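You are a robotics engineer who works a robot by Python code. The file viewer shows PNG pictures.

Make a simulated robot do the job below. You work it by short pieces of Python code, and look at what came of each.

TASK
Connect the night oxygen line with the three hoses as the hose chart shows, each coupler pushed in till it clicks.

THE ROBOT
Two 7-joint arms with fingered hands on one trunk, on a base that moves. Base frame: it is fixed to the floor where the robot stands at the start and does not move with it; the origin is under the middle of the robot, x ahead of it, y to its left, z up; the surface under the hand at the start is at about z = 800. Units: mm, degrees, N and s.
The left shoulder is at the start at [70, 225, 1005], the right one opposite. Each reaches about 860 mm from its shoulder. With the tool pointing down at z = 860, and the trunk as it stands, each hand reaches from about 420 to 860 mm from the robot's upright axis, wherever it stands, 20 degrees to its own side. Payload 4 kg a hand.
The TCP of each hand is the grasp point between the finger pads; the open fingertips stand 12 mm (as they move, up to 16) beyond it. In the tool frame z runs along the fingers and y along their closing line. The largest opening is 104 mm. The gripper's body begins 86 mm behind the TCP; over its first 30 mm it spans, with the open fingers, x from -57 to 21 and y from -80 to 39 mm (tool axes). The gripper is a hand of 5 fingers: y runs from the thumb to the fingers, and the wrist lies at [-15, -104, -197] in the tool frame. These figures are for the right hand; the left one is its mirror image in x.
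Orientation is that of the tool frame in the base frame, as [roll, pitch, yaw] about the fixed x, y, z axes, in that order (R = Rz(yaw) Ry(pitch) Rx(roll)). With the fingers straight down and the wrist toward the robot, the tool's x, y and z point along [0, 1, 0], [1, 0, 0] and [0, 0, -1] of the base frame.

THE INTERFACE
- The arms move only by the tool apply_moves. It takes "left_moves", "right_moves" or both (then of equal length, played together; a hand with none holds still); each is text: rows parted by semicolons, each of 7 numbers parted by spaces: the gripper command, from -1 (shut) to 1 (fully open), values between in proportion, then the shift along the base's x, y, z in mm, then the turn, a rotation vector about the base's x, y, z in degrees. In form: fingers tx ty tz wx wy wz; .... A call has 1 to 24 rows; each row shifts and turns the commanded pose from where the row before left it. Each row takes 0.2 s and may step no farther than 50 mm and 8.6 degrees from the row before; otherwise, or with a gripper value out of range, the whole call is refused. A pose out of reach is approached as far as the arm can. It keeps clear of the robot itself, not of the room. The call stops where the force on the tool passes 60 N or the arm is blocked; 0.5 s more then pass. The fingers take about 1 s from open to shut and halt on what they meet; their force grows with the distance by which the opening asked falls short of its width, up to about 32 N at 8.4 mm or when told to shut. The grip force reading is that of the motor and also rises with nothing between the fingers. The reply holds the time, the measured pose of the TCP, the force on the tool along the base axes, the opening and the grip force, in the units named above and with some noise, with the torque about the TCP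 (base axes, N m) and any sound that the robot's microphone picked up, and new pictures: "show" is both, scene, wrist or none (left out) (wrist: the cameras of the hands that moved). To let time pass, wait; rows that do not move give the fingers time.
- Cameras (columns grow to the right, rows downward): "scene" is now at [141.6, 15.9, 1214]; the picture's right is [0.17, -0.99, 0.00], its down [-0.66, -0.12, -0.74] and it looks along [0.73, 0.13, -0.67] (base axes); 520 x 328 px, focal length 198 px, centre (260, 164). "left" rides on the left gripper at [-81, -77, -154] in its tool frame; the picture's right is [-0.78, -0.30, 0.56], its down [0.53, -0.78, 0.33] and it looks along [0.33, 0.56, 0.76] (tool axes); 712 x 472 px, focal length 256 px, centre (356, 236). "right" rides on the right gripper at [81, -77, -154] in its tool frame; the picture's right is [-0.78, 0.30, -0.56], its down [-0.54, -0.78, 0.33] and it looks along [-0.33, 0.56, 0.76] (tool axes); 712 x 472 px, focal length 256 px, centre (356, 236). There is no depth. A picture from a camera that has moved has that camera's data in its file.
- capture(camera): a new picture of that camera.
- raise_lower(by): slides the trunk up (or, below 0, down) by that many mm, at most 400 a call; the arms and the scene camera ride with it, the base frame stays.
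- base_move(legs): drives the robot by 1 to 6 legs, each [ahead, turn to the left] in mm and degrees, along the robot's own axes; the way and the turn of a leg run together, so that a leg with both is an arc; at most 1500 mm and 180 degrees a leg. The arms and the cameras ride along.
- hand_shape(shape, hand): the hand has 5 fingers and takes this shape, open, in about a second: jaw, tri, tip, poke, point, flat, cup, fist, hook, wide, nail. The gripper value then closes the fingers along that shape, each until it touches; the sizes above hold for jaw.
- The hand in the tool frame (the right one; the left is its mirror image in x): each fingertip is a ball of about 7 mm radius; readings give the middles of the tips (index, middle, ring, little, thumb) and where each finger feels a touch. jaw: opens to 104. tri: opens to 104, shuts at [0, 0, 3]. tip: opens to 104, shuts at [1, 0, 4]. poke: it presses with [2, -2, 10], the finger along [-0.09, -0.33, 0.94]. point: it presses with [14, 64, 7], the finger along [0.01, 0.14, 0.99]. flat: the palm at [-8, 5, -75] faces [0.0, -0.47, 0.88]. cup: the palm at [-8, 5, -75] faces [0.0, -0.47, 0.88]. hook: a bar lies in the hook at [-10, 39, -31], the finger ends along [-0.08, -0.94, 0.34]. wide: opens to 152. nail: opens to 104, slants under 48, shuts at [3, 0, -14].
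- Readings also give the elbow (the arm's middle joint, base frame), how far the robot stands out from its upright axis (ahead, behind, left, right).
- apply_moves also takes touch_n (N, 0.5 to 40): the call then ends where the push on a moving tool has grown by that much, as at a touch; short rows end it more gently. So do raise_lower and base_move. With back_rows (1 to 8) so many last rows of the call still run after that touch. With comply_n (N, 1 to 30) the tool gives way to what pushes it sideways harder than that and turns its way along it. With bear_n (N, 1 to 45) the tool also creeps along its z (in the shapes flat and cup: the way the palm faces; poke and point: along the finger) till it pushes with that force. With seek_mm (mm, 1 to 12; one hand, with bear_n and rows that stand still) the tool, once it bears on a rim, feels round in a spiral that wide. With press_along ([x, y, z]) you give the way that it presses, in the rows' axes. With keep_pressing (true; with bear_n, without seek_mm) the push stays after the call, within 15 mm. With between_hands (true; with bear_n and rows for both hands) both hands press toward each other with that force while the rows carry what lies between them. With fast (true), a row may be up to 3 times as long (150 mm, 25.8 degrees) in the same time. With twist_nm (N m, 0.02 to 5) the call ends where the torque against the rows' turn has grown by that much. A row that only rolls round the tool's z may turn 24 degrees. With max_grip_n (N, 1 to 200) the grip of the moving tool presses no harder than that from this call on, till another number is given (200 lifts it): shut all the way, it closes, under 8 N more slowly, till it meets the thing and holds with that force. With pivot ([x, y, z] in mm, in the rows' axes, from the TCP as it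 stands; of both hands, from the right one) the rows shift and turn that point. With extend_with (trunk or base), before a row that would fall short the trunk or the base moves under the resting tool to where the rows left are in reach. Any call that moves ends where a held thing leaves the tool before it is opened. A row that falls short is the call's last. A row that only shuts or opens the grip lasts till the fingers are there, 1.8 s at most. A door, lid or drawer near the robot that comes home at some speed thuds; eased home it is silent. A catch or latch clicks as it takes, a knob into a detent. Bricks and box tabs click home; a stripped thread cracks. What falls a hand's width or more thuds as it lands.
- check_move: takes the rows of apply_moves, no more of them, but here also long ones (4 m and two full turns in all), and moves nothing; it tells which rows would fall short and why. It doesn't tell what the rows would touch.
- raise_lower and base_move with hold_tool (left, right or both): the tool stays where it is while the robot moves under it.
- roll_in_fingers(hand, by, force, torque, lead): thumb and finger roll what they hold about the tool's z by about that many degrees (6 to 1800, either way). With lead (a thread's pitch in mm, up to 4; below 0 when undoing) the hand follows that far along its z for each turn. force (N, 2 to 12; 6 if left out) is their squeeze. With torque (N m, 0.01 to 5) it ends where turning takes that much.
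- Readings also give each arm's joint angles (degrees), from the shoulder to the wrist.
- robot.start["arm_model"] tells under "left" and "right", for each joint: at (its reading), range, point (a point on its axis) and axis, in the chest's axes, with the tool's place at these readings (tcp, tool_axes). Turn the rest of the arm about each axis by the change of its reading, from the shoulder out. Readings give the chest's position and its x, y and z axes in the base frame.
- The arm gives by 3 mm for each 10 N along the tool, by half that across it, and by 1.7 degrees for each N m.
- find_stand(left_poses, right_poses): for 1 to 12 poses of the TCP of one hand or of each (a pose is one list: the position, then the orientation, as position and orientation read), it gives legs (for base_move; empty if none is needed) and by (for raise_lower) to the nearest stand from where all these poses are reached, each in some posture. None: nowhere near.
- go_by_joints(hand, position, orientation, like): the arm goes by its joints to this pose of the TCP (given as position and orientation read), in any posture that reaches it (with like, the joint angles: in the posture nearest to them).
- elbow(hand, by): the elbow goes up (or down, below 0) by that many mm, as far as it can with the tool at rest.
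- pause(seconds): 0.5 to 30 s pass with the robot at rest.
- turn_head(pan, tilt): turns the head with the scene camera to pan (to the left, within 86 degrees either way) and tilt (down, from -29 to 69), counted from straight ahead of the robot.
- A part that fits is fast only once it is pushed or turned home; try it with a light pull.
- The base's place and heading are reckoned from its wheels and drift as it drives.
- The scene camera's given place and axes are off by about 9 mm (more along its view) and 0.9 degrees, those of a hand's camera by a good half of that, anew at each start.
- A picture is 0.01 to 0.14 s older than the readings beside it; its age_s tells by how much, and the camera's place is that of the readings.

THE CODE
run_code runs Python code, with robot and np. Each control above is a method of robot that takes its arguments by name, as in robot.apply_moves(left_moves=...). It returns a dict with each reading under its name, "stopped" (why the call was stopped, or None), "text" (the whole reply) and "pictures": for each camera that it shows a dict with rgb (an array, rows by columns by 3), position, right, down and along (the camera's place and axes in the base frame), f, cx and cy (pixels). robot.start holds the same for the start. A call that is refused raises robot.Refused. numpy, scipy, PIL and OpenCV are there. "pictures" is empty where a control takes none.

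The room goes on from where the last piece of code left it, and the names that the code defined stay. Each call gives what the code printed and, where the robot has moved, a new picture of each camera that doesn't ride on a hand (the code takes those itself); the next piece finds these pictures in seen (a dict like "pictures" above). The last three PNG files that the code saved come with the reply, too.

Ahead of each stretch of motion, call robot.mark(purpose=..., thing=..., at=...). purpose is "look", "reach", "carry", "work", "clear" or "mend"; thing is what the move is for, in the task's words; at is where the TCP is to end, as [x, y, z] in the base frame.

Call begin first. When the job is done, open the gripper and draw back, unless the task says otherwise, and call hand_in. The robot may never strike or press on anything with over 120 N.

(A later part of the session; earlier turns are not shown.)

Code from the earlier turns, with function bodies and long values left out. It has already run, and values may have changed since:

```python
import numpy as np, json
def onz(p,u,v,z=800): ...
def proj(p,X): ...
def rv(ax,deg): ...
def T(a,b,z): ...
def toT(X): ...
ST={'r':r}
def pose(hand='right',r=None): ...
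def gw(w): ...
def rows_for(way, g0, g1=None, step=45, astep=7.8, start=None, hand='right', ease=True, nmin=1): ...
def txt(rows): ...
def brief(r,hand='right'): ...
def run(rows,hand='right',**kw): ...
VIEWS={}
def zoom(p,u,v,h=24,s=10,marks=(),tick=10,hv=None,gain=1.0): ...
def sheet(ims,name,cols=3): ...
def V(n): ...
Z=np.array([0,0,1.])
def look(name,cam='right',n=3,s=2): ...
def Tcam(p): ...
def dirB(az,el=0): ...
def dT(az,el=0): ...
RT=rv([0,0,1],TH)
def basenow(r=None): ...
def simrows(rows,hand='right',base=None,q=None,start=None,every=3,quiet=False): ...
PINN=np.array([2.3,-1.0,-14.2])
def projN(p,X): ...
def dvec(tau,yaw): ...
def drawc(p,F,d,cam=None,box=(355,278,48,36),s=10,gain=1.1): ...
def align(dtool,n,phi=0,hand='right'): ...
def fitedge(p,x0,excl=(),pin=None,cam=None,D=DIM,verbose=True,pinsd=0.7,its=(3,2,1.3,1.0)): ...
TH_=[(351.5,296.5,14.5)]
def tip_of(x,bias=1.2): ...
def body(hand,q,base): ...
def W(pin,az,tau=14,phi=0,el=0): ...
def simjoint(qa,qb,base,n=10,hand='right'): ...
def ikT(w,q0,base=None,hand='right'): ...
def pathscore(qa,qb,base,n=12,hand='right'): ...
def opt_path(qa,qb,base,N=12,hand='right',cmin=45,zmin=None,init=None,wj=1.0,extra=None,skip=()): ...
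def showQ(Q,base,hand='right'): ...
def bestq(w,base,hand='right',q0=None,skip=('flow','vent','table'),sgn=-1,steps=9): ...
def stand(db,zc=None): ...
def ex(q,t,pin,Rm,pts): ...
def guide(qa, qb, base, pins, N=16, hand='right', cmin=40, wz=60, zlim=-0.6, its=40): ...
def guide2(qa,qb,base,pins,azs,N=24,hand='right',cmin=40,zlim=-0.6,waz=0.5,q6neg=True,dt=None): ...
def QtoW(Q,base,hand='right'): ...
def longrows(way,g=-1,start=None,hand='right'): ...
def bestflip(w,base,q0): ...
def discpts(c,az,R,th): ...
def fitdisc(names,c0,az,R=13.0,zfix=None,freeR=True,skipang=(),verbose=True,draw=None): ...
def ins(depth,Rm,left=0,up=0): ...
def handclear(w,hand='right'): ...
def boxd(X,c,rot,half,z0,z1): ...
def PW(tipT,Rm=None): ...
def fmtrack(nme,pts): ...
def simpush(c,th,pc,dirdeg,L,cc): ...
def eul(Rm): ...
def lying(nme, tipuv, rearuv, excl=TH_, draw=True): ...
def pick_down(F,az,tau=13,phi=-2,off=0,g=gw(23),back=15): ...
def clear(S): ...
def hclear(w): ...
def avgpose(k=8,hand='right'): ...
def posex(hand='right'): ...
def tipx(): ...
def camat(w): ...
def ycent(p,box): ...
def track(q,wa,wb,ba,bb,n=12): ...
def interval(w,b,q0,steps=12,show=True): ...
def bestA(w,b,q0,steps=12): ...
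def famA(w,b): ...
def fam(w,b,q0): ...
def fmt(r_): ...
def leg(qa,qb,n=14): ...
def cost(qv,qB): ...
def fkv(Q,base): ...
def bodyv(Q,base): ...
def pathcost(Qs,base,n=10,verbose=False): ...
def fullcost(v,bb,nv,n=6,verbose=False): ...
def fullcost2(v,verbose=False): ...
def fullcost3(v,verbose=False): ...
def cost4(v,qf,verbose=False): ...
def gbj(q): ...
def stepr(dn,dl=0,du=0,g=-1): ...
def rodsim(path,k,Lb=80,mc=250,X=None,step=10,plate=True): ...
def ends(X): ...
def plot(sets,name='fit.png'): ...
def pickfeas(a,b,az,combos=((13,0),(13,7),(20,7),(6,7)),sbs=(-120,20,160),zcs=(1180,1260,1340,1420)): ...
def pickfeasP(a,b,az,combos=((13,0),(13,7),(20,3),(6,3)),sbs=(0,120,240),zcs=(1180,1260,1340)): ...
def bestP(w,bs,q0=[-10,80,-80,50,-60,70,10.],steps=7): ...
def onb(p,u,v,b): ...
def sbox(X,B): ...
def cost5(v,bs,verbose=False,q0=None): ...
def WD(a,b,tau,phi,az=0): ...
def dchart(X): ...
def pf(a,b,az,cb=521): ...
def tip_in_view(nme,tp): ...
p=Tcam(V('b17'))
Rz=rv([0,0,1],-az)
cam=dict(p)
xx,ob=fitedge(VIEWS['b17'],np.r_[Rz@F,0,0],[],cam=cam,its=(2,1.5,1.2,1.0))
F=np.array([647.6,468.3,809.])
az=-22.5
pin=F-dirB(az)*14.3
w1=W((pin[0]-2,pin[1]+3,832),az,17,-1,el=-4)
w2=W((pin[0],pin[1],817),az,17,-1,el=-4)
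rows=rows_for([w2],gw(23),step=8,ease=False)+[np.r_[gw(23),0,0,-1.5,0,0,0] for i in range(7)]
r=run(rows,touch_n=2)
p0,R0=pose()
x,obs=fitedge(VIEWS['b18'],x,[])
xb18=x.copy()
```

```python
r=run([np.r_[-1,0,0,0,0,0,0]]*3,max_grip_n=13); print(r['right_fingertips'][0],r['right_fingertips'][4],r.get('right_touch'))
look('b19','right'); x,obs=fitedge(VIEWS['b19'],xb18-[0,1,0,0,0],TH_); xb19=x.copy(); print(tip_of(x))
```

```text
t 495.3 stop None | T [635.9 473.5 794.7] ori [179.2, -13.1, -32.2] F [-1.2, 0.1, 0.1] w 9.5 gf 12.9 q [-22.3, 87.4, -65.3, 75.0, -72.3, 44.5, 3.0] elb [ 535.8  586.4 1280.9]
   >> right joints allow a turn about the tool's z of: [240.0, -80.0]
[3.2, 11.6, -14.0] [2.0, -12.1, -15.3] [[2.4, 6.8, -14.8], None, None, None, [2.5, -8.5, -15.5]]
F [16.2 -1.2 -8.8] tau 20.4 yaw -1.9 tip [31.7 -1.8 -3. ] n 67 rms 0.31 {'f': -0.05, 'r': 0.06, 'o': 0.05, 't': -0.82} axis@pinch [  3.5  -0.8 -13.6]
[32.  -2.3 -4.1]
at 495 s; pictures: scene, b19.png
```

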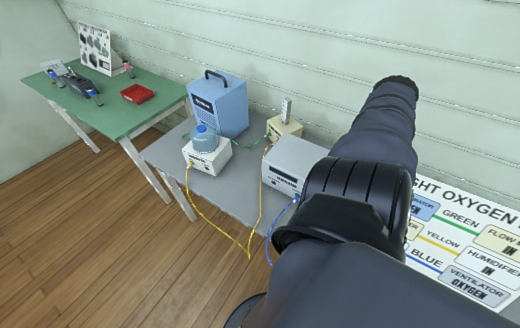

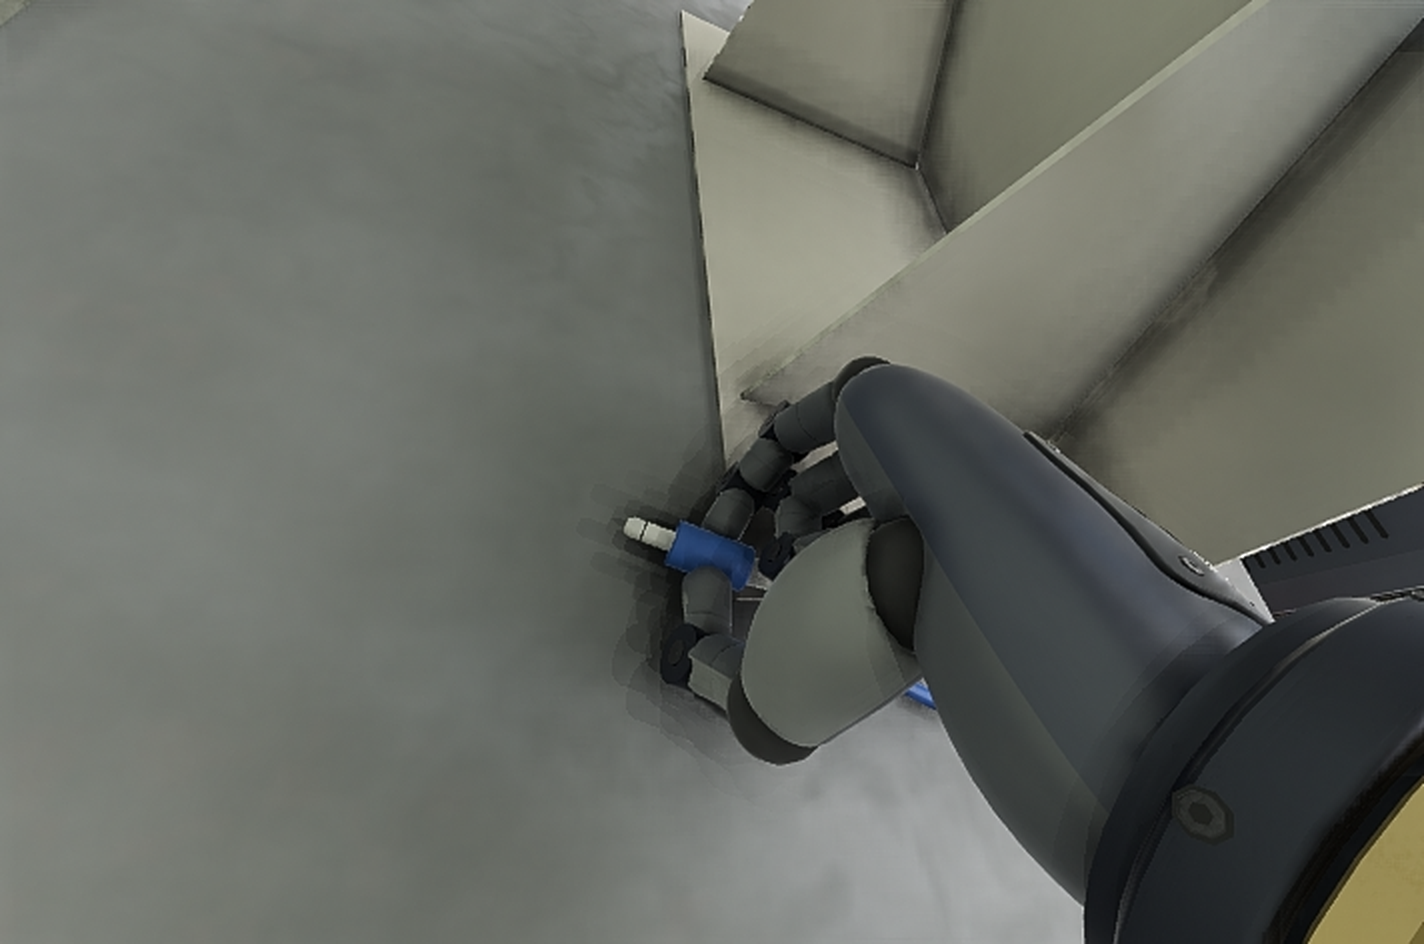

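```python
p0,R0=pose(); b3=stand(0,basenow()[3]+90); st0=(p0+[0,0,90],R0); S,_=body('right',np.array(ST['r']['right_joint angles'],float),b3); print({k:round(v) for k,v in clear(S).items() if v<60})
way=[W((622,525,902),-18,15,7),W((565,566,903),-10,15,13),W((480,582,903),-5,16,13),W((385,622,900),0,18,6),W((315,710,893),4,20,2),W((292,808,884),7,20,0)]
rows=rows_for(way,-1,step=30,astep=6,start=st0); q_,st=simrows(rows,base=b3,start=st0,every=2); print(len(rows))
b4=stand(290,b3[3]); st1=(st[0]+RT@np.array([0,290.,0]),st[1])
rows2=rows_for([W((335,1101,842),7,20,0),W((374,1106,842),2,20,0)],-1,start=st1); simrows(rows2,base=b4,q=q_,start=st1,every=1);
```

```text
{'chart': 33}
1 [625.7 518.3 887.4] q [-21.  91. -64.  84. -84.  39.  16.] err 0.000 elb [ 536.  592. 1388.] chart 31
3 [586.9 558.9 888.7] q [ -20.   93.  -63.   96. -104.   37.   34.] err 0.000 elb [ 536.  596. 1400.] chart 32
5 [531.9 576.  888.8] q [ -19.   92.  -62.  107. -121.   43.   51.] err 0.000 elb [ 536.  595. 1394.] chart 31
7 [473.8 586.3 888.8] q [ -17.   87.  -60.  115. -131.   55.   59.] err 0.000 elb [ 534.  588. 1369.] vent 23
9 [417.  605.6 887.2] q [ -13.   78.  -57.  119. -132.   73.   60.] err 0.000 elb [ 524.  580. 1316.] vent 51
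11 [370.7 636.  884.7] q [  -6.   67.  -57.  118. -132.   89.   59.] err 0.000 elb [ 502.  584. 1259.] vent 98
13 [330.7 681.7 881.1] q [   2.   56.  -57.  113. -132.  101.   58.] err 0.000 elb [ 470.  607. 1206.] vent 136
15 [311.  734.2 876.8] q [  10.   48.  -58.  106. -131.  108.   54.] err 0.000 elb [ 440.  640. 1176.] vent 155
17 [297.9 791.  871.5] q [  18.   41.  -58.   96. -131.  112.   48.] err 0.000 elb [ 410.  678. 1160.] vent 165
18 [294.8 807.3 869.9] q [  20.   39.  -59.   93. -131.  113.   46.] err 0.000 elb [ 402.  690. 1157.] vent 167
worst (23, 'vent', 7)
19
0 [ 305.5 1097.7  851.3] q [  20.   39.  -59.   89. -132.  110.   44.] err 0.000 elb [ 401.  979. 1156.] hum 76
1 [ 329.2 1099.5  829.6] q [  20.   39.  -60.   83. -133.  105.   40.] err 0.000 elb [ 404.  977. 1157.] bottle 45
2 [ 358.  1102.6  827.9] q [  20.   42.  -58.   81. -131.  103.   38.] err 0.000 elb [ 414.  975. 1165.] bottle 19
3 [ 376.7 1105.1  827.9] q [  20.   43.  -57.   79. -130.  102.   36.] err 0.000 elb [ 420.  975. 1170.] hum 1
worst (1, 'hum', 3)
at 495 s; pictures: none, as the robot has not moved
```

```python
for phi in (0,12,22,30):
    print(phi,hclear(W((374,1106,842),7,20.4,phi)),hclear(W((374,1106,842),2,20.4,phi)))
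way=[W((622,525,902),-18,15,7),W((565,566,903),-10,15,13),W((480,582,903),-5,16,13),W((385,622,900),0,18,13),W((315,710,893),4,20,18),W((292,808,880),7,20.4,24)]
rows=rows_for(way,-1,step=30,astep=6,start=st0); q_,st=simrows(rows,base=b3,start=st0,every=4); print(len(rows))
st1=(st[0]+RT@np.array([0,290.,0]),st[1])
rows2=rows_for([W((335,1101,842),7,20.4,24),W((374,1106,842),2,20.4,24)],-1,start=st1); simrows(rows2,base=b4,q=q_,start=st1,every=1);
cv=camat(st1); print([np.round(proj(cv,T(*X))) for X in ((386,1108,842),(377,1189,842))])
```

```text
0 {'bottle': 11, 'cap': 24, 'hum': 4} {'bottle': 6, 'cap': 16, 'hum': 1}
12 {'bottle': 18, 'cap': 21, 'hum': 4} {'bottle': 17, 'cap': 18, 'hum': 2}
22 {'bottle': 28, 'cap': 33, 'hum': 4} {'bottle': 26, 'cap': 33, 'hum': 2}
30 {'bottle': 30, 'hum': 4} {'bottle': 28, 'hum': 2}
3 [586.  559.4 888.7] q [ -20.   93.  -63.   96. -104.   37.   35.] err 0.000 elb [ 536.  597. 1400.] chart 32
7 [471.9 586.9 888.8] q [ -17.   87.  -60.  115. -132.   54.   60.] err 0.000 elb [ 534.  588. 1369.] vent 23
11 [369.1 639.7 884.9] q [ -10.   70.  -57.  122. -141.   81.   66.] err 0.000 elb [ 509.  577. 1275.] vent 100
15 [310.3 739.6 876.6] q [   3.   54.  -57.  117. -145.   95.   62.] err 0.000 elb [ 464.  609. 1198.] vent 155
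18 [294.2 813.1 866.7] q [  10.   47.  -57.  109. -147.   96.   57.] err 0.000 elb [ 438.  640. 1174.] vent 169
worst (23, 'vent', 7)
19
0 [ 305.5 1103.6  849.6] q [  10.   47.  -57.  105. -147.   93.   55.] err 0.000 elb [ 439.  928. 1173.] hum 76
1 [ 329.7 1105.4  829.9] q [   9.   49.  -57.  101. -147.   88.   52.] err 0.000 elb [ 444.  925. 1178.] hum 51
2 [ 358.4 1108.5  828.7] q [   9.   51.  -55.   99. -144.   85.   51.] err 0.000 elb [ 454.  923. 1188.] hum 21
3 [ 376.6 1110.9  828.7] q [   8.   52.  -54.   97. -142.   84.   51.] err 0.000 elb [ 459.  922. 1194.] hum 2
worst (2, 'hum', 3)
[array([240., 230.]), array([189., 332.])]
at 495 s; pictures: none, as the robot has not moved
```

```python
robot.mark(purpose='carry',thing='blue hose coupler to the humidifier OUT',at=T(372,1106,828).tolist())
r=robot.raise_lower(by=90); ST['r']=r; brief(r); print(r.get('right_touch'))
way=[W((622,525,902),-18,15,7),W((565,566,903),-10,15,13),W((480,582,903),-5,16,13),W((385,622,900),0,18,13),W((315,720,893),4,20,18),W((292,848,880),7,20.4,22)]
rows=rows_for(way,-1,step=30,astep=6); q_,st=simrows(rows,quiet=True); res=robot.check_move(right_moves=txt(rows)); print(len(rows),res['text'])
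if not r['stopped'] and 'every row is in reach' in res['text'] and r['right_width']>5:
    r=run(rows,max_grip_n=15); print(r.get('right_touch')); look('b20','right')
```

```text
t 496.9 stop None | T [634.3 473.7 886.3] ori [179.2, -13.1, -32.2] F [1.3, 0.9, -0.1] w 9.5 gf 12.7 q [-22.0, 87.3, -65.4, 74.9, -72.4, 44.6, 3.0] elb [ 532.6  582.8 1370.5]
[[2.9, 7.2, -13.4], None, None, None, [2.1, -7.9, -15.6]]
worst (22, 'vent', 7)
20 every row is in reach
right fingertips at the last pose, as now bent (base frame): [[435.0, 773.0, 875.0], [409.0, 773.0, 915.0], [391.0, 775.0, 916.0], [378.0, 777.0, 918.0], [435.0, 795.0, 885.0]]
t 501.4 stop None | T [296.3 854.4 865.6] ori [-156.9, -18.8, -10.7] F [0.0, 0.3, 0.2] w 8.8 gf 15.2 q [16.1, 44.1, -56.8, 101.1, -142.9, 97.8, 51.6] elb [ 423.   668.1 1168.7]
   >> right joints allow a turn about the tool's z of: [180.0, -120.0]
[[2.5, 7.3, -14.3], None, None, None, [1.6, -8.1, -13.1]]
at 502 s; pictures: scene, b20.png
```

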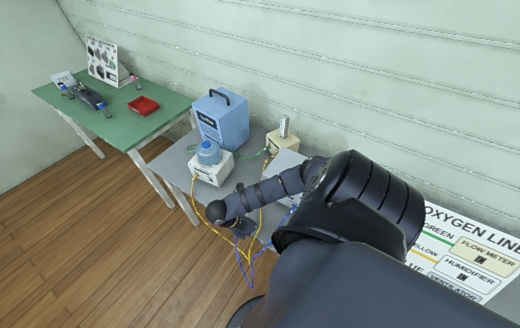

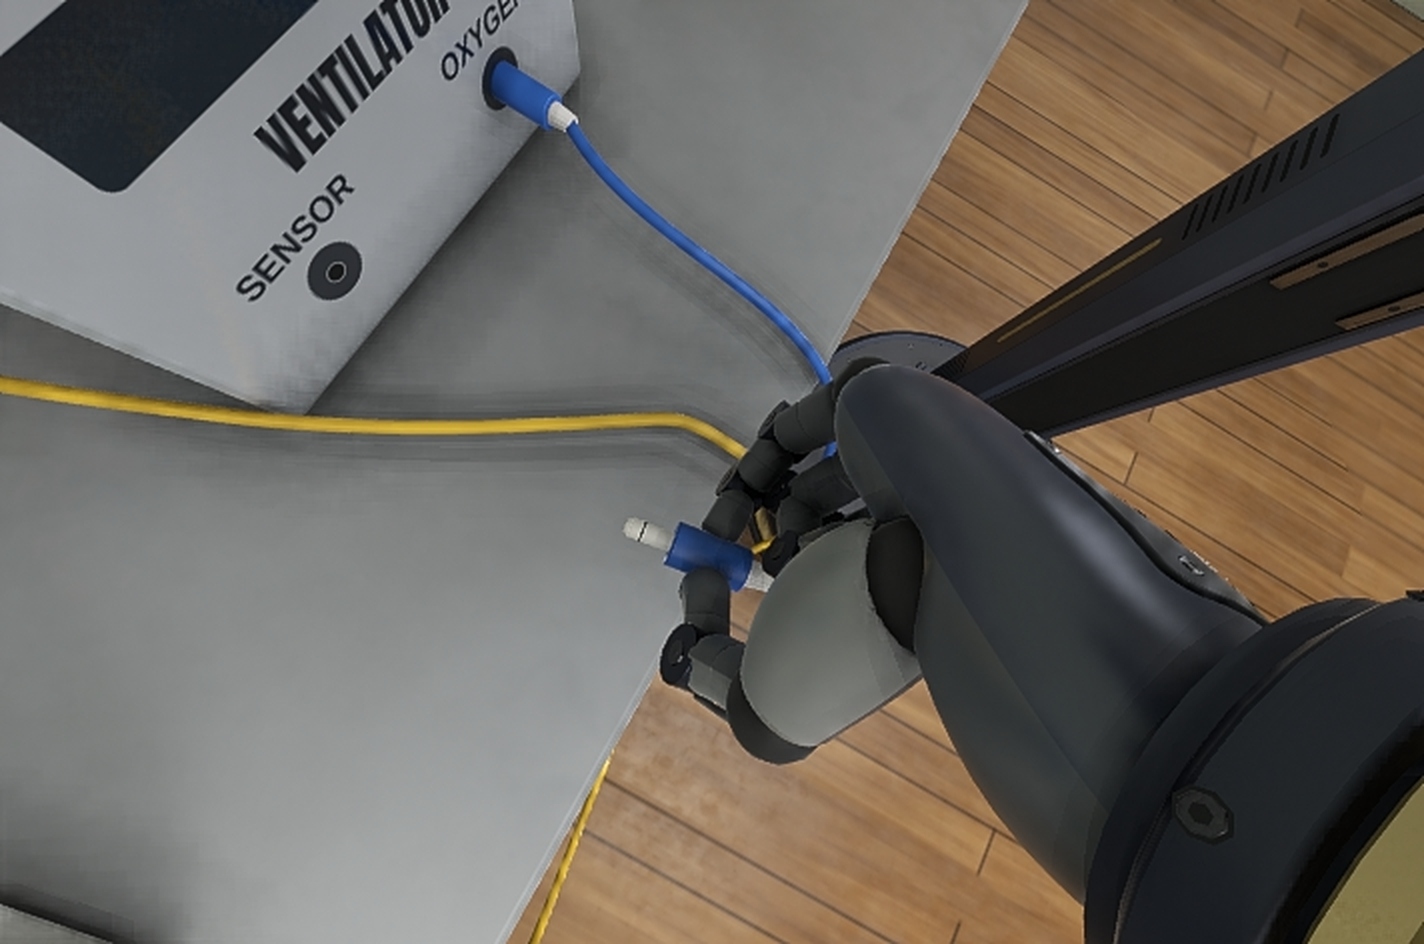

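```python
r=robot.base_move(legs=[[243,0]]); ST['r']=r; brief(r); print(r.get('right_touch'),basenow()); look('b21','right'); look('b21s','scene')
zoom(VIEWS['b21s'],290,245,70,9,hv=60).save('fit.png')
```

```text
t 504.2 stop None | T [ 295.5 1091.1  867.2] ori [-156.7, -18.9, -10.9] F [0.1, -0.3, -0.3] w 8.8 gf 15.0 q [16.0, 44.2, -56.8, 101.4, -142.9, 97.8, 51.8] elb [ 423.7  907.4 1167.3]
[[3.2, 6.2, -14.4], None, None, None, [1.9, -7.4, -14.0]] (np.float64(-19.833235582360402), np.float64(759.1897936394658), 89.6, np.float64(1405.6))
at 505 s; pictures: scene, b21.png, b21s.png, fit.png
```

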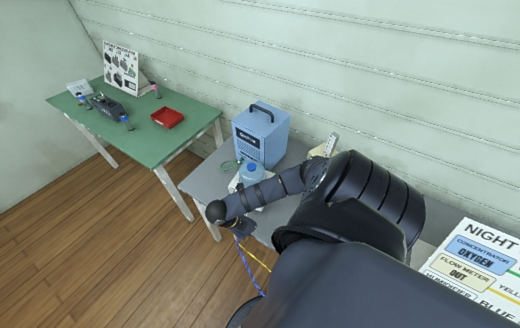

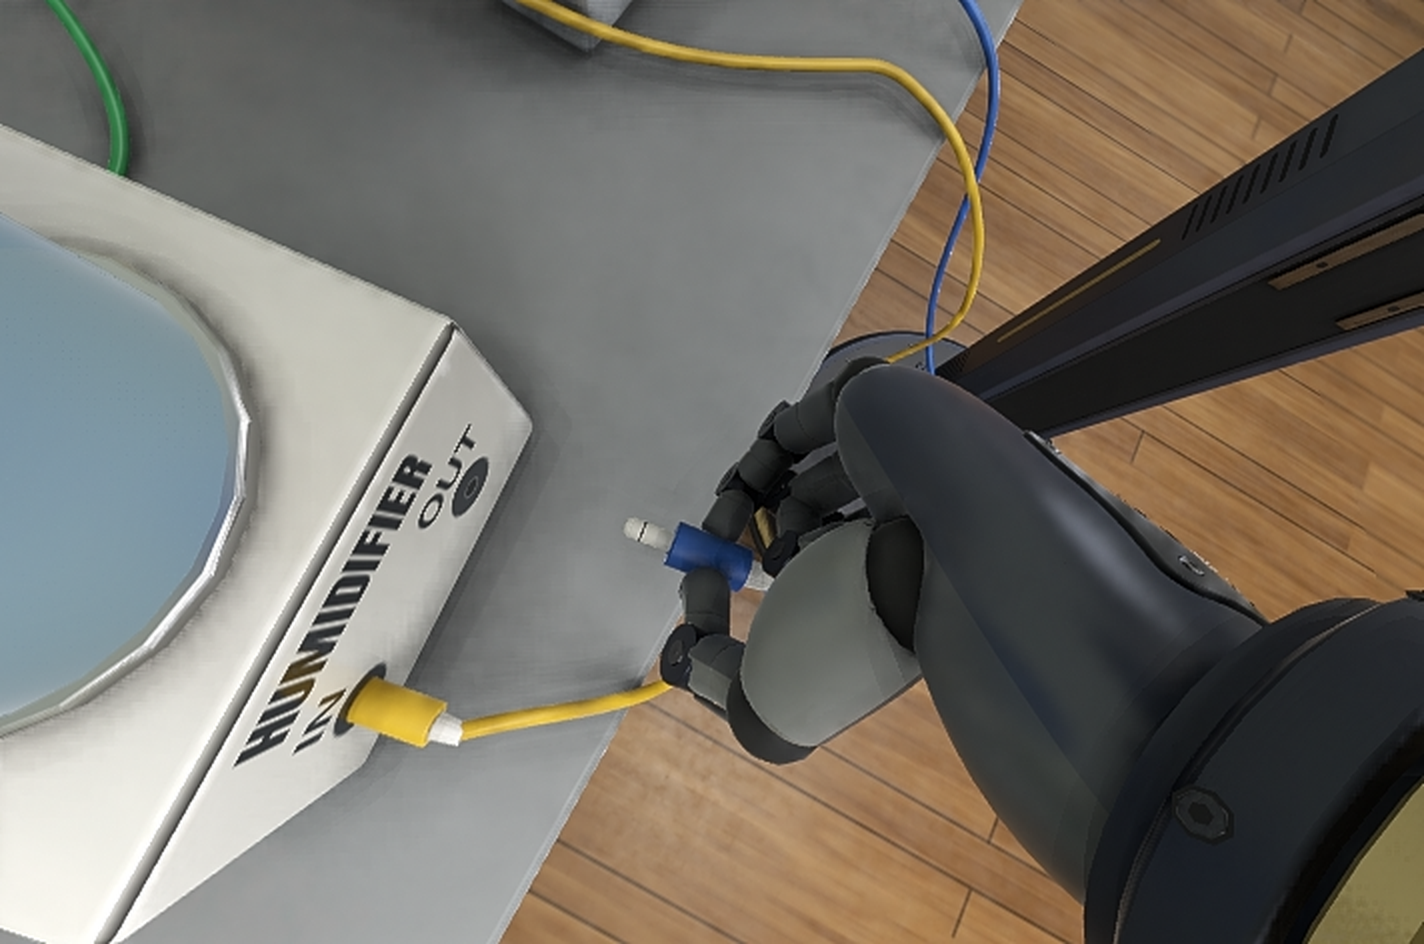

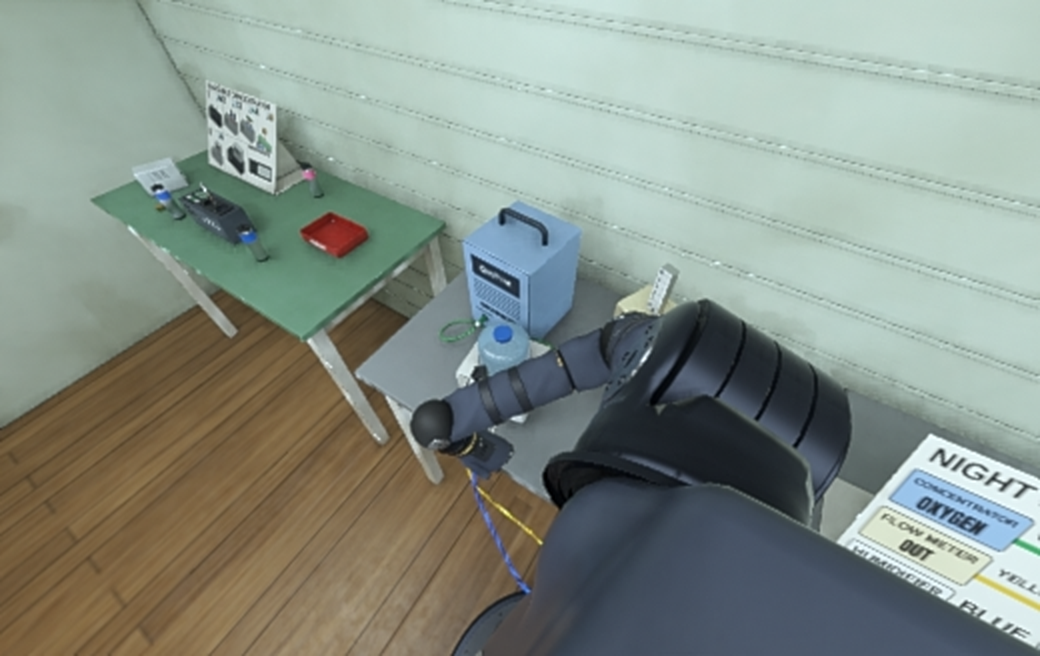

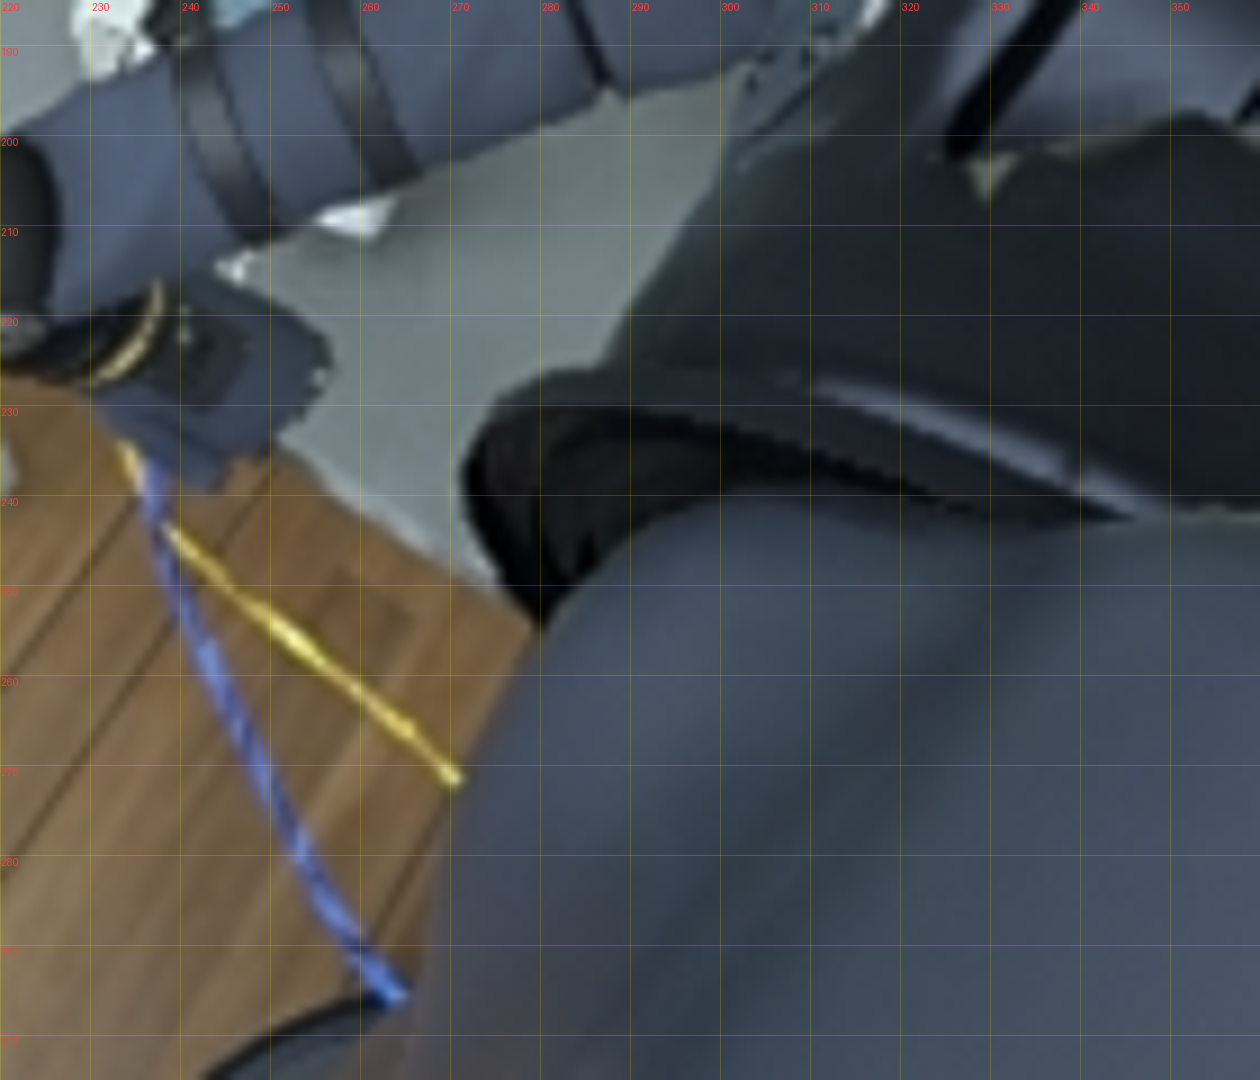

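```python
p=Tcam(V('b21'))
cO,_=fitdisc(['b21'],onz(p,470/2,486/2,842.2),7.1,R=12.3,zfix=842.2); fitdisc(['b21'],cO,7.1,R=12.35,freeR=False)
a_,b_=onz(p,108/2,940/2,910),onz(p,455/2,326/2,910); d=a_-b_; print(np.round(a_),np.round(b_),np.degrees(np.arctan2(-d[0],d[1])))
x,obs=fitedge(VIEWS['b21'],xb19,TH_); print(tip_of(x)); x2,_=fitedge(VIEWS['b21'],x,TH_,pin=np.array([2.7,-1.0,-14.2])); print(tip_of(x2))
sheet([drawc(VIEWS[k],xb19[:3],dvec(*xb19[3:]),box=(345,274,42,26),s=11,gain=g) for k,g in (('b19',1.3),('b21',1.2))]+[zoom(VIEWS['b21'],235,243,24,12,marks=[tuple(u) for u in projN(p,discpts(cO,7.1,12.3,np.linspace(0,6.28,24)))]+[tuple(projN(p,cO[None])[0])])],'fit.png',2)
```

```text
['b21'] centre [ 385.4 1108.   842.2] R 12.25 n [48] rms 0.14 [array([235.5, 243.5])]
['b21'] centre [ 385.9 1108.1  840.6] R 12.35 n [48] rms 0.14 [array([235.5, 243.5])]
[ 372. 1220.  910.] [ 389. 1071.  910.] 6.598092152551027
F [15.4 -0.6 -6.8] tau 23.2 yaw 0.3 tip [30.6 -0.5 -0.3] n 65 rms 0.41 {'f': -0.01, 'r': 0.12, 'o': 0.44, 't': -0.36} axis@pinch [  3.5  -0.6 -11.9]
[30.9 -1.  -1.3]
F [16.1 -1.2 -8.1] tau 21.7 yaw -0.0 tip [31.5 -1.2 -1.9] n 61 rms 0.42 {'f': -0.17, 'r': 0.33, 'o': 0.1} axis@pinch [  3.5  -1.2 -13.1]
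[31.8 -1.7 -3. ]
at 505 s; pictures: fit.png
```

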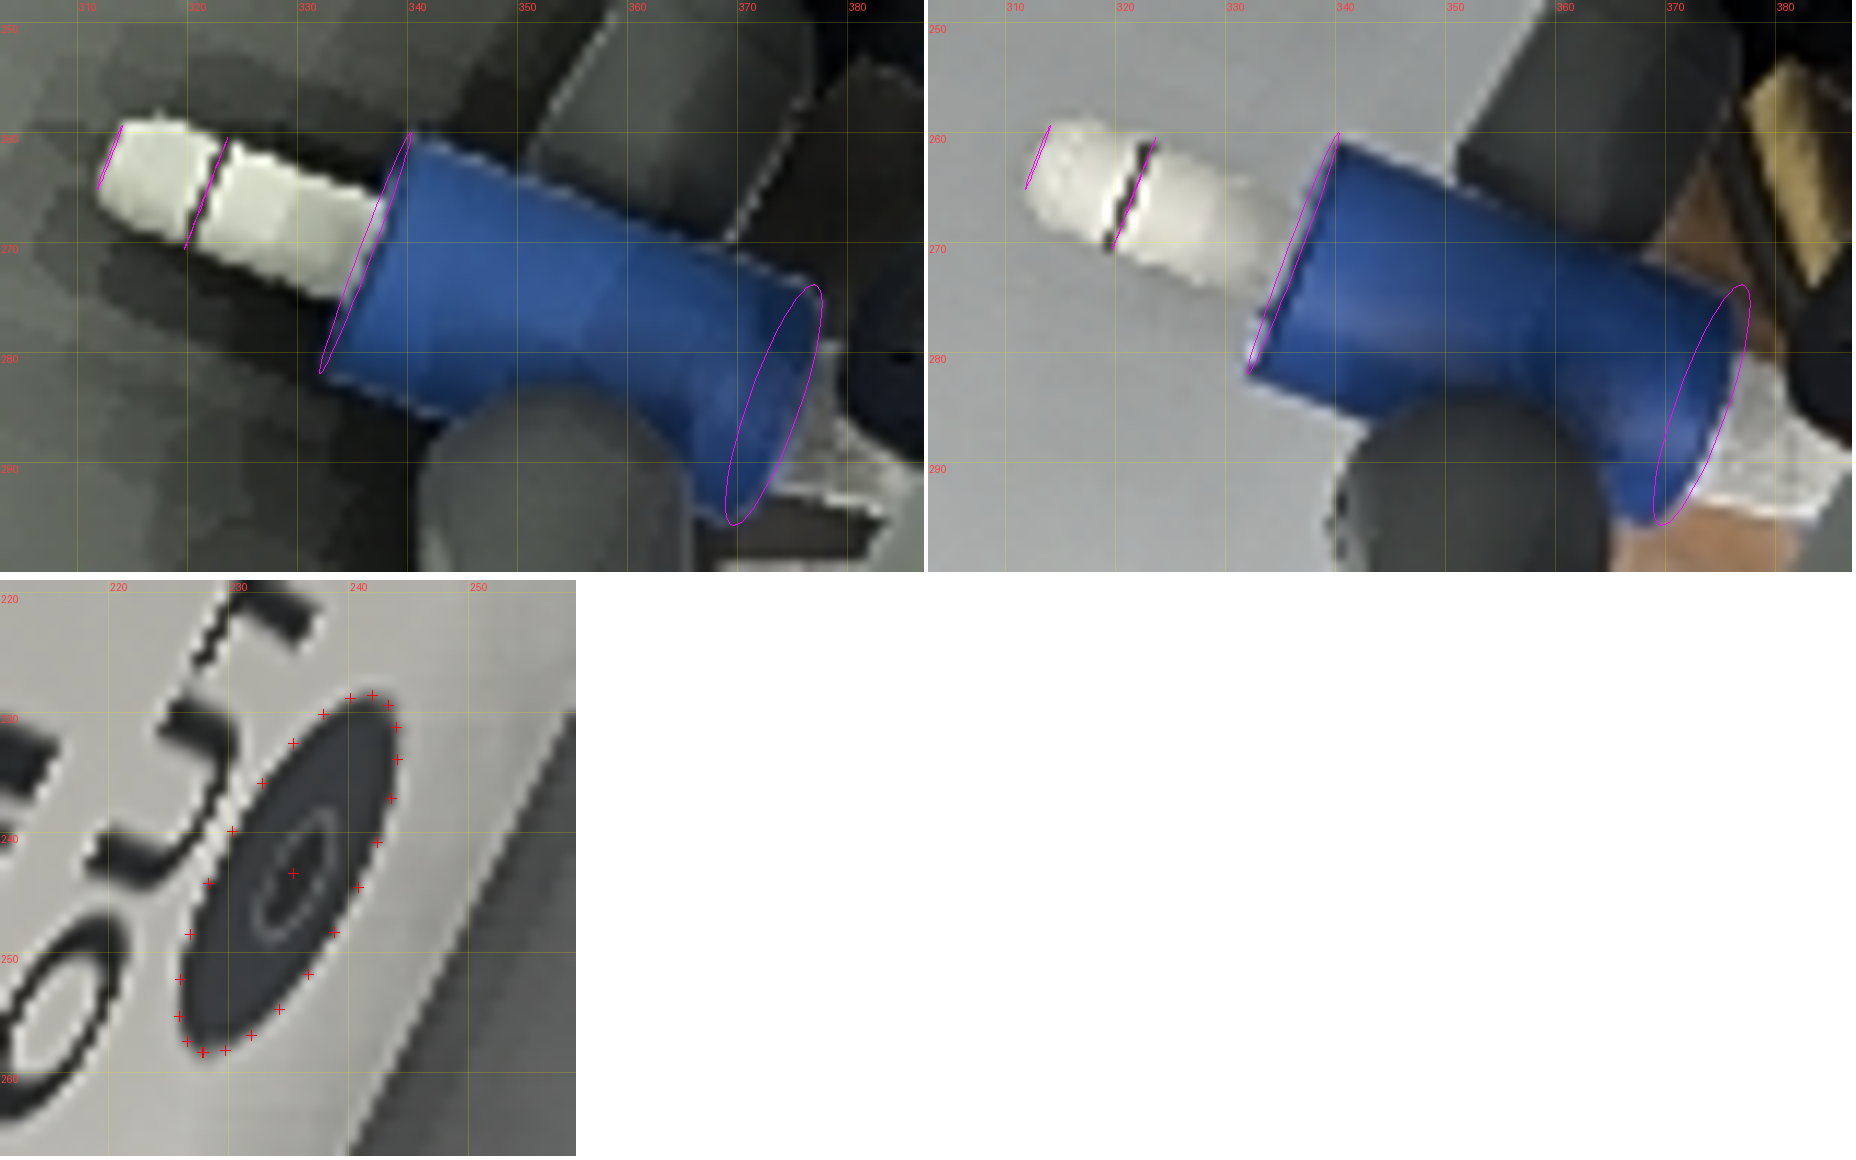

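```python
az=7.0; n=dT(az); lt=np.cross(Z,n); nT=toT(n); lT=toT(lt); port=T(*cO)+lt*0.3+Z*0.8
tipt=np.array([32.1,-2.0,-3.5]); Rin=align(dvec(20.8,-0.6),n,22)
w=ins(-15,Rin); print(hclear(w),hclear(ins(20,Rin)))
rows=rows_for([ins(-35,Rin,0,9),w],-1,step=16,astep=4); res=robot.check_move(right_moves=txt(rows+longrows([ins(24,Rin)],start=w))); print(res['text'])
if 'every row is in reach' in res['text']:
    r=run(rows); tipx(); look('b22','right')
    c4,_=fitdisc(['b22'],cO,az,R=12.3,zfix=842.2); x,obs=fitedge(VIEWS['b22'],xb19,TH_); print(tip_of(x))
    d=tip_in_view('b22',tipt)-(c4+lT*0.3+[0,0,0.8]); e=np.array([d@nT,d@lT,d[2]]); print(np.round(e,1))
```

```text
{'hum': 39} {'bottle': 29, 'cap': 33, 'hum': 4}
every row is in reach
right fingertips at the last pose, as now bent (base frame): [[565.0, 1017.0, 837.0], [538.0, 1016.0, 876.0], [521.0, 1018.0, 878.0], [508.0, 1021.0, 879.0], [566.0, 1038.0, 846.0]]
t 506.5 stop None | T [ 343.1 1109.2  827. ] ori [-156.8, -18.8, -11.4] F [0.1, 0.6, -0.8] w 8.7 gf 15.0 q [16.4, 45.0, -56.5, 90.4, -142.5, 88.8, 45.0] elb [ 426.7  905.3 1173.1]
   >> right joints allow a turn about the tool's z of: [200.0, -110.0]
   tip depth -12.2 left 2.4 up -3.1 | F along 0.1 left 0.6 up -0.8 [3.5, 11.8, -14.2] [3.2, -12.9, -15.0] [[3.1, 6.4, -14.7], None, None, None, [2.5, -7.9, -14.0]]
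['b22'] centre [ 385.2 1108.4  842.2] R 12.38 n [48] rms 0.21 [array([295.3, 251.1])]
F [15.3 -0.2 -6.4] tau 23.4 yaw 0.2 tip [30.6 -0.1  0.2] n 66 rms 0.36 {'f': -0.02, 'r': 0.02, 'o': 0.48, 't': -0.39} axis@pinch [  3.5  -0.2 -11.5]
[30.9 -0.6 -0.8]
[-12.1   2.   -3.1]
at 506 s; pictures: scene, b22.png
```

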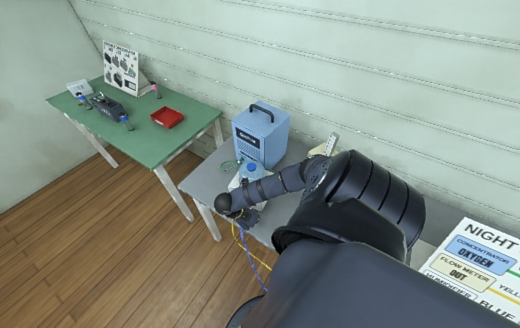

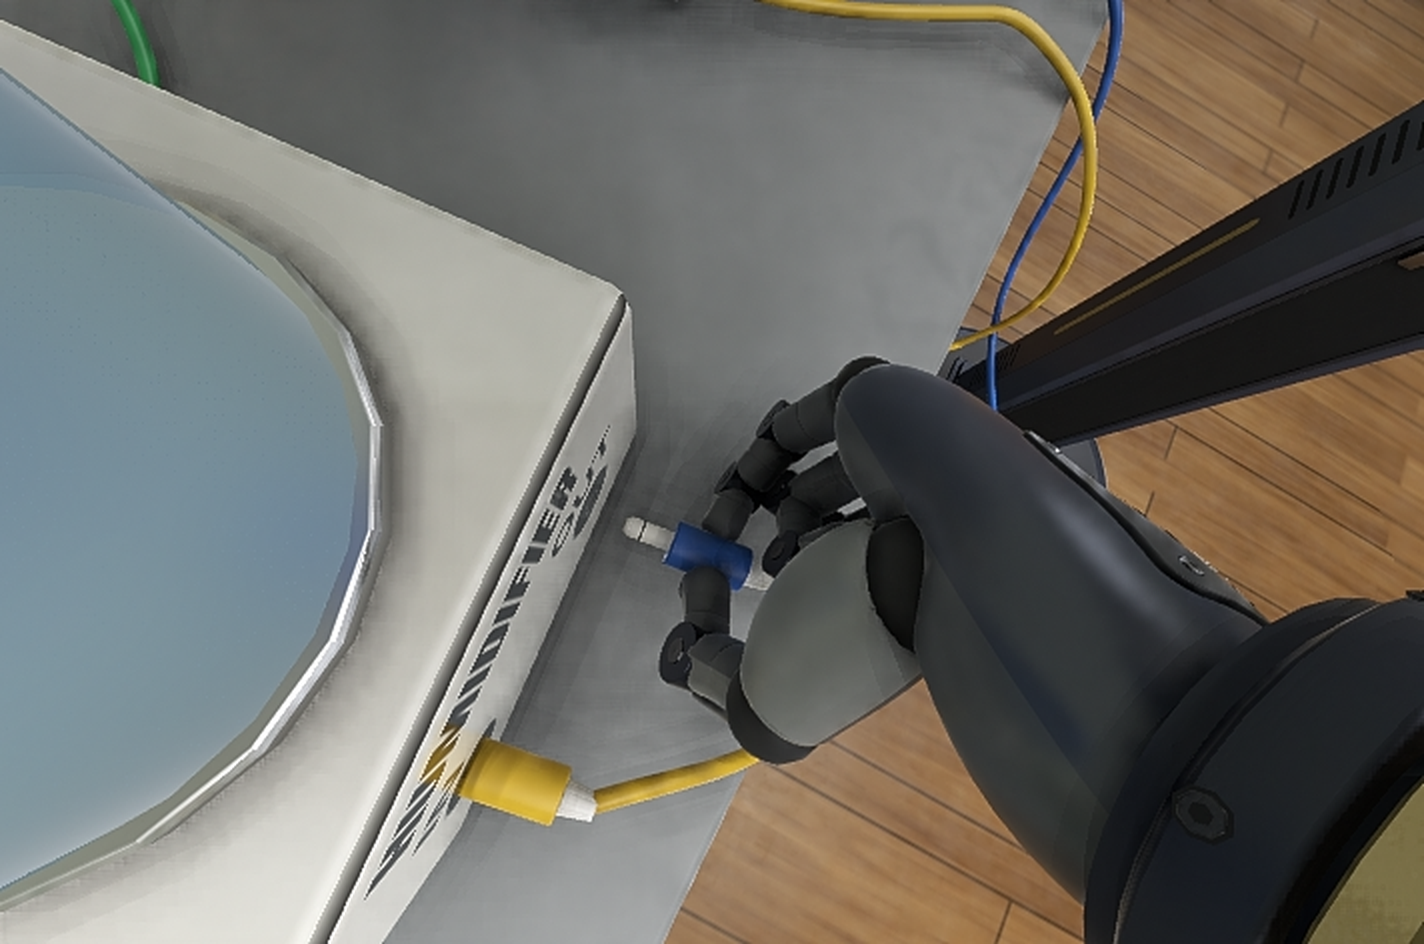

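```python
tipt=np.array([32.0,-1.9,-3.1]); port=T(*c4)+lt*0.3+Z*0.8
d=tip_in_view('b22',tipt)-toT(port); e=np.array([d@nT,d@lT,d[2]]); print(np.round(e,1))
robot.mark(purpose='work',thing='blue coupler into the humidifier OUT',at=ins(16,Rin)[0].tolist())
k=3; rows=[stepr((-6-e[0])/k,-e[1]/k,-e[2]/k) for i in range(k)]+[stepr(1.6) for i in range(9)]
r=run(rows,touch_n=3); tipx(); look('b23','right'); d=tip_in_view('b23',tipt)-toT(port); print(np.round([d@nT,d@lT,d[2]],1))
```

```text
[-12.    2.1  -3.5]
t 509.7 stop stopped in row 12 (right hand): the force on the tool changed by as much as was asked; the commanded pose now lies on the row's line, as far along as the tool got | T [ 360.5 1108.6  830.5] ori [-156.7, -18.9, -11.5] F [-0.9, -0.4, 0.3] w 8.7 gf 14.9 q [16.1, 47.1, -55.9, 90.5, -141.5, 87.7, 43.6] elb [ 433.4  908.5 1179.4]
   >> right joints allow a turn about the tool's z of: [200.0, -110.0] | stopped in row 12 (right hand): the force on the tool changed by as much as was asked; the commanded pose now lies on the row's line, as far along as the tool got
   tip depth 4.1 left -1.5 up 1.1 | F along -0.9 left -0.4 up 0.3 [3.5, 11.8, -14.2] [3.2, -12.9, -15.0] [[3.1, 7.5, -14.8], None, None, None, [2.5, -8.0, -14.3]]
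[ 4.1 -1.5  1.1]
at 510 s; pictures: scene, b23.png
```

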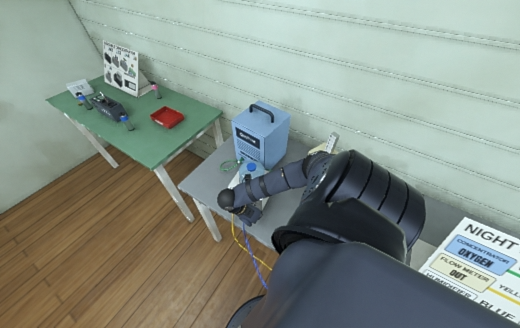

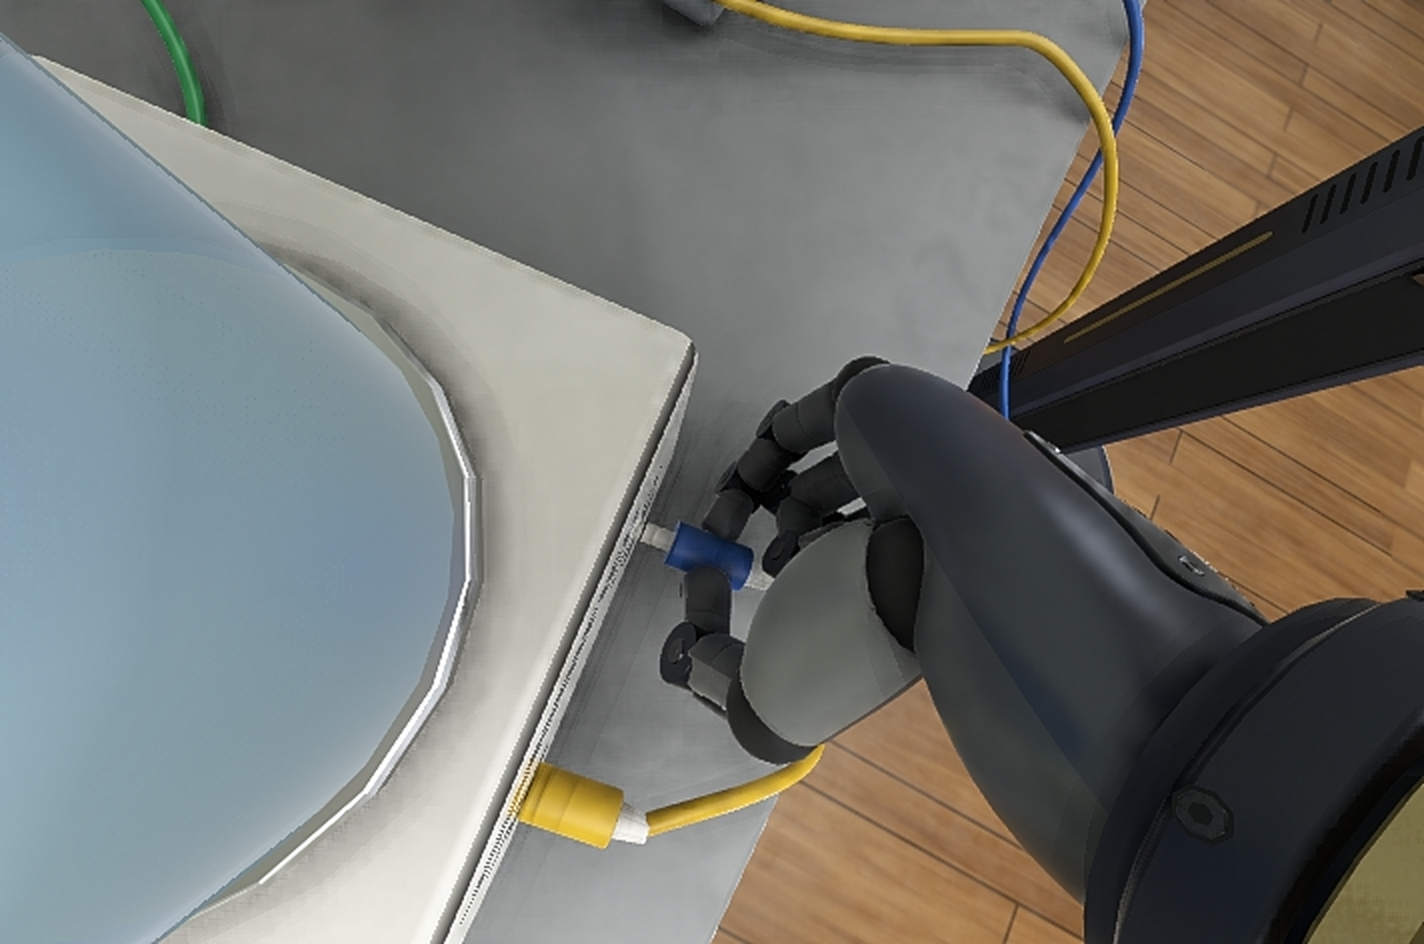

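```python
r=run([stepr(1.5) for i in range(3)],touch_n=7); tipx()
p0,R0=pose(); piv=(R0@np.array([2.5,-1.0,-15.0])).tolist(); uax=-(R0[:,2]-n*(n@R0[:,2])); uax/=np.linalg.norm(uax); print(uax)
r=run([stepr(0)]+[np.r_[-1,n*1.5,-0.45*uax] for i in range(10)],max_grip_n=200,touch_n=24,pivot=piv); tipx(); print(r['right_ft_torque']); look('b24','right')
```

```text
t 510.6 stop None | T [ 361.8 1109.9  830.8] ori [-156.8, -18.7, -11.4] F [-5.5, -0.2, 0.7] w 8.8 gf 15.1 q [16.2, 47.3, -55.9, 90.2, -141.2, 87.4, 43.2] elb [ 438.   905.9 1181.9]
   >> right joints allow a turn about the tool's z of: [200.0, -110.0]
   tip depth 6.2 left 0.7 up 0.8 | F along -5.5 left -0.5 up 0.7 [3.5, 11.8, -14.2] [3.2, -12.9, -15.0] [[3.2, 7.3, -14.2], None, None, None, [1.6, -8.0, -14.3]]
[-0.  -0.4  0.9]
t 513.2 stop None | T [ 372.8 1111.5  831.6] ori [-157.1, -17.3, -15.5] F [-10.4, 1.4, 2.7] w 6.9 gf 31.9 q [16.0, 48.3, -53.7, 88.7, -137.7, 86.3, 43.2] elb [ 443.5  902.2 1184.1]
   >> right joints allow a turn about the tool's z of: [190.0, -110.0] | heard: snap
   tip depth 16.9 left -2.3 up 0.1 | F along -10.5 left 0.9 up 2.7 [3.4, 10.5, -14.4] [0.8, -11.9, -16.4] [[3.0, 7.1, -13.2], None, None, None, [1.9, -8.1, -13.1]]
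[-0.01, -0.12, 0.0]
at 513 s; pictures: scene, b24.png
```

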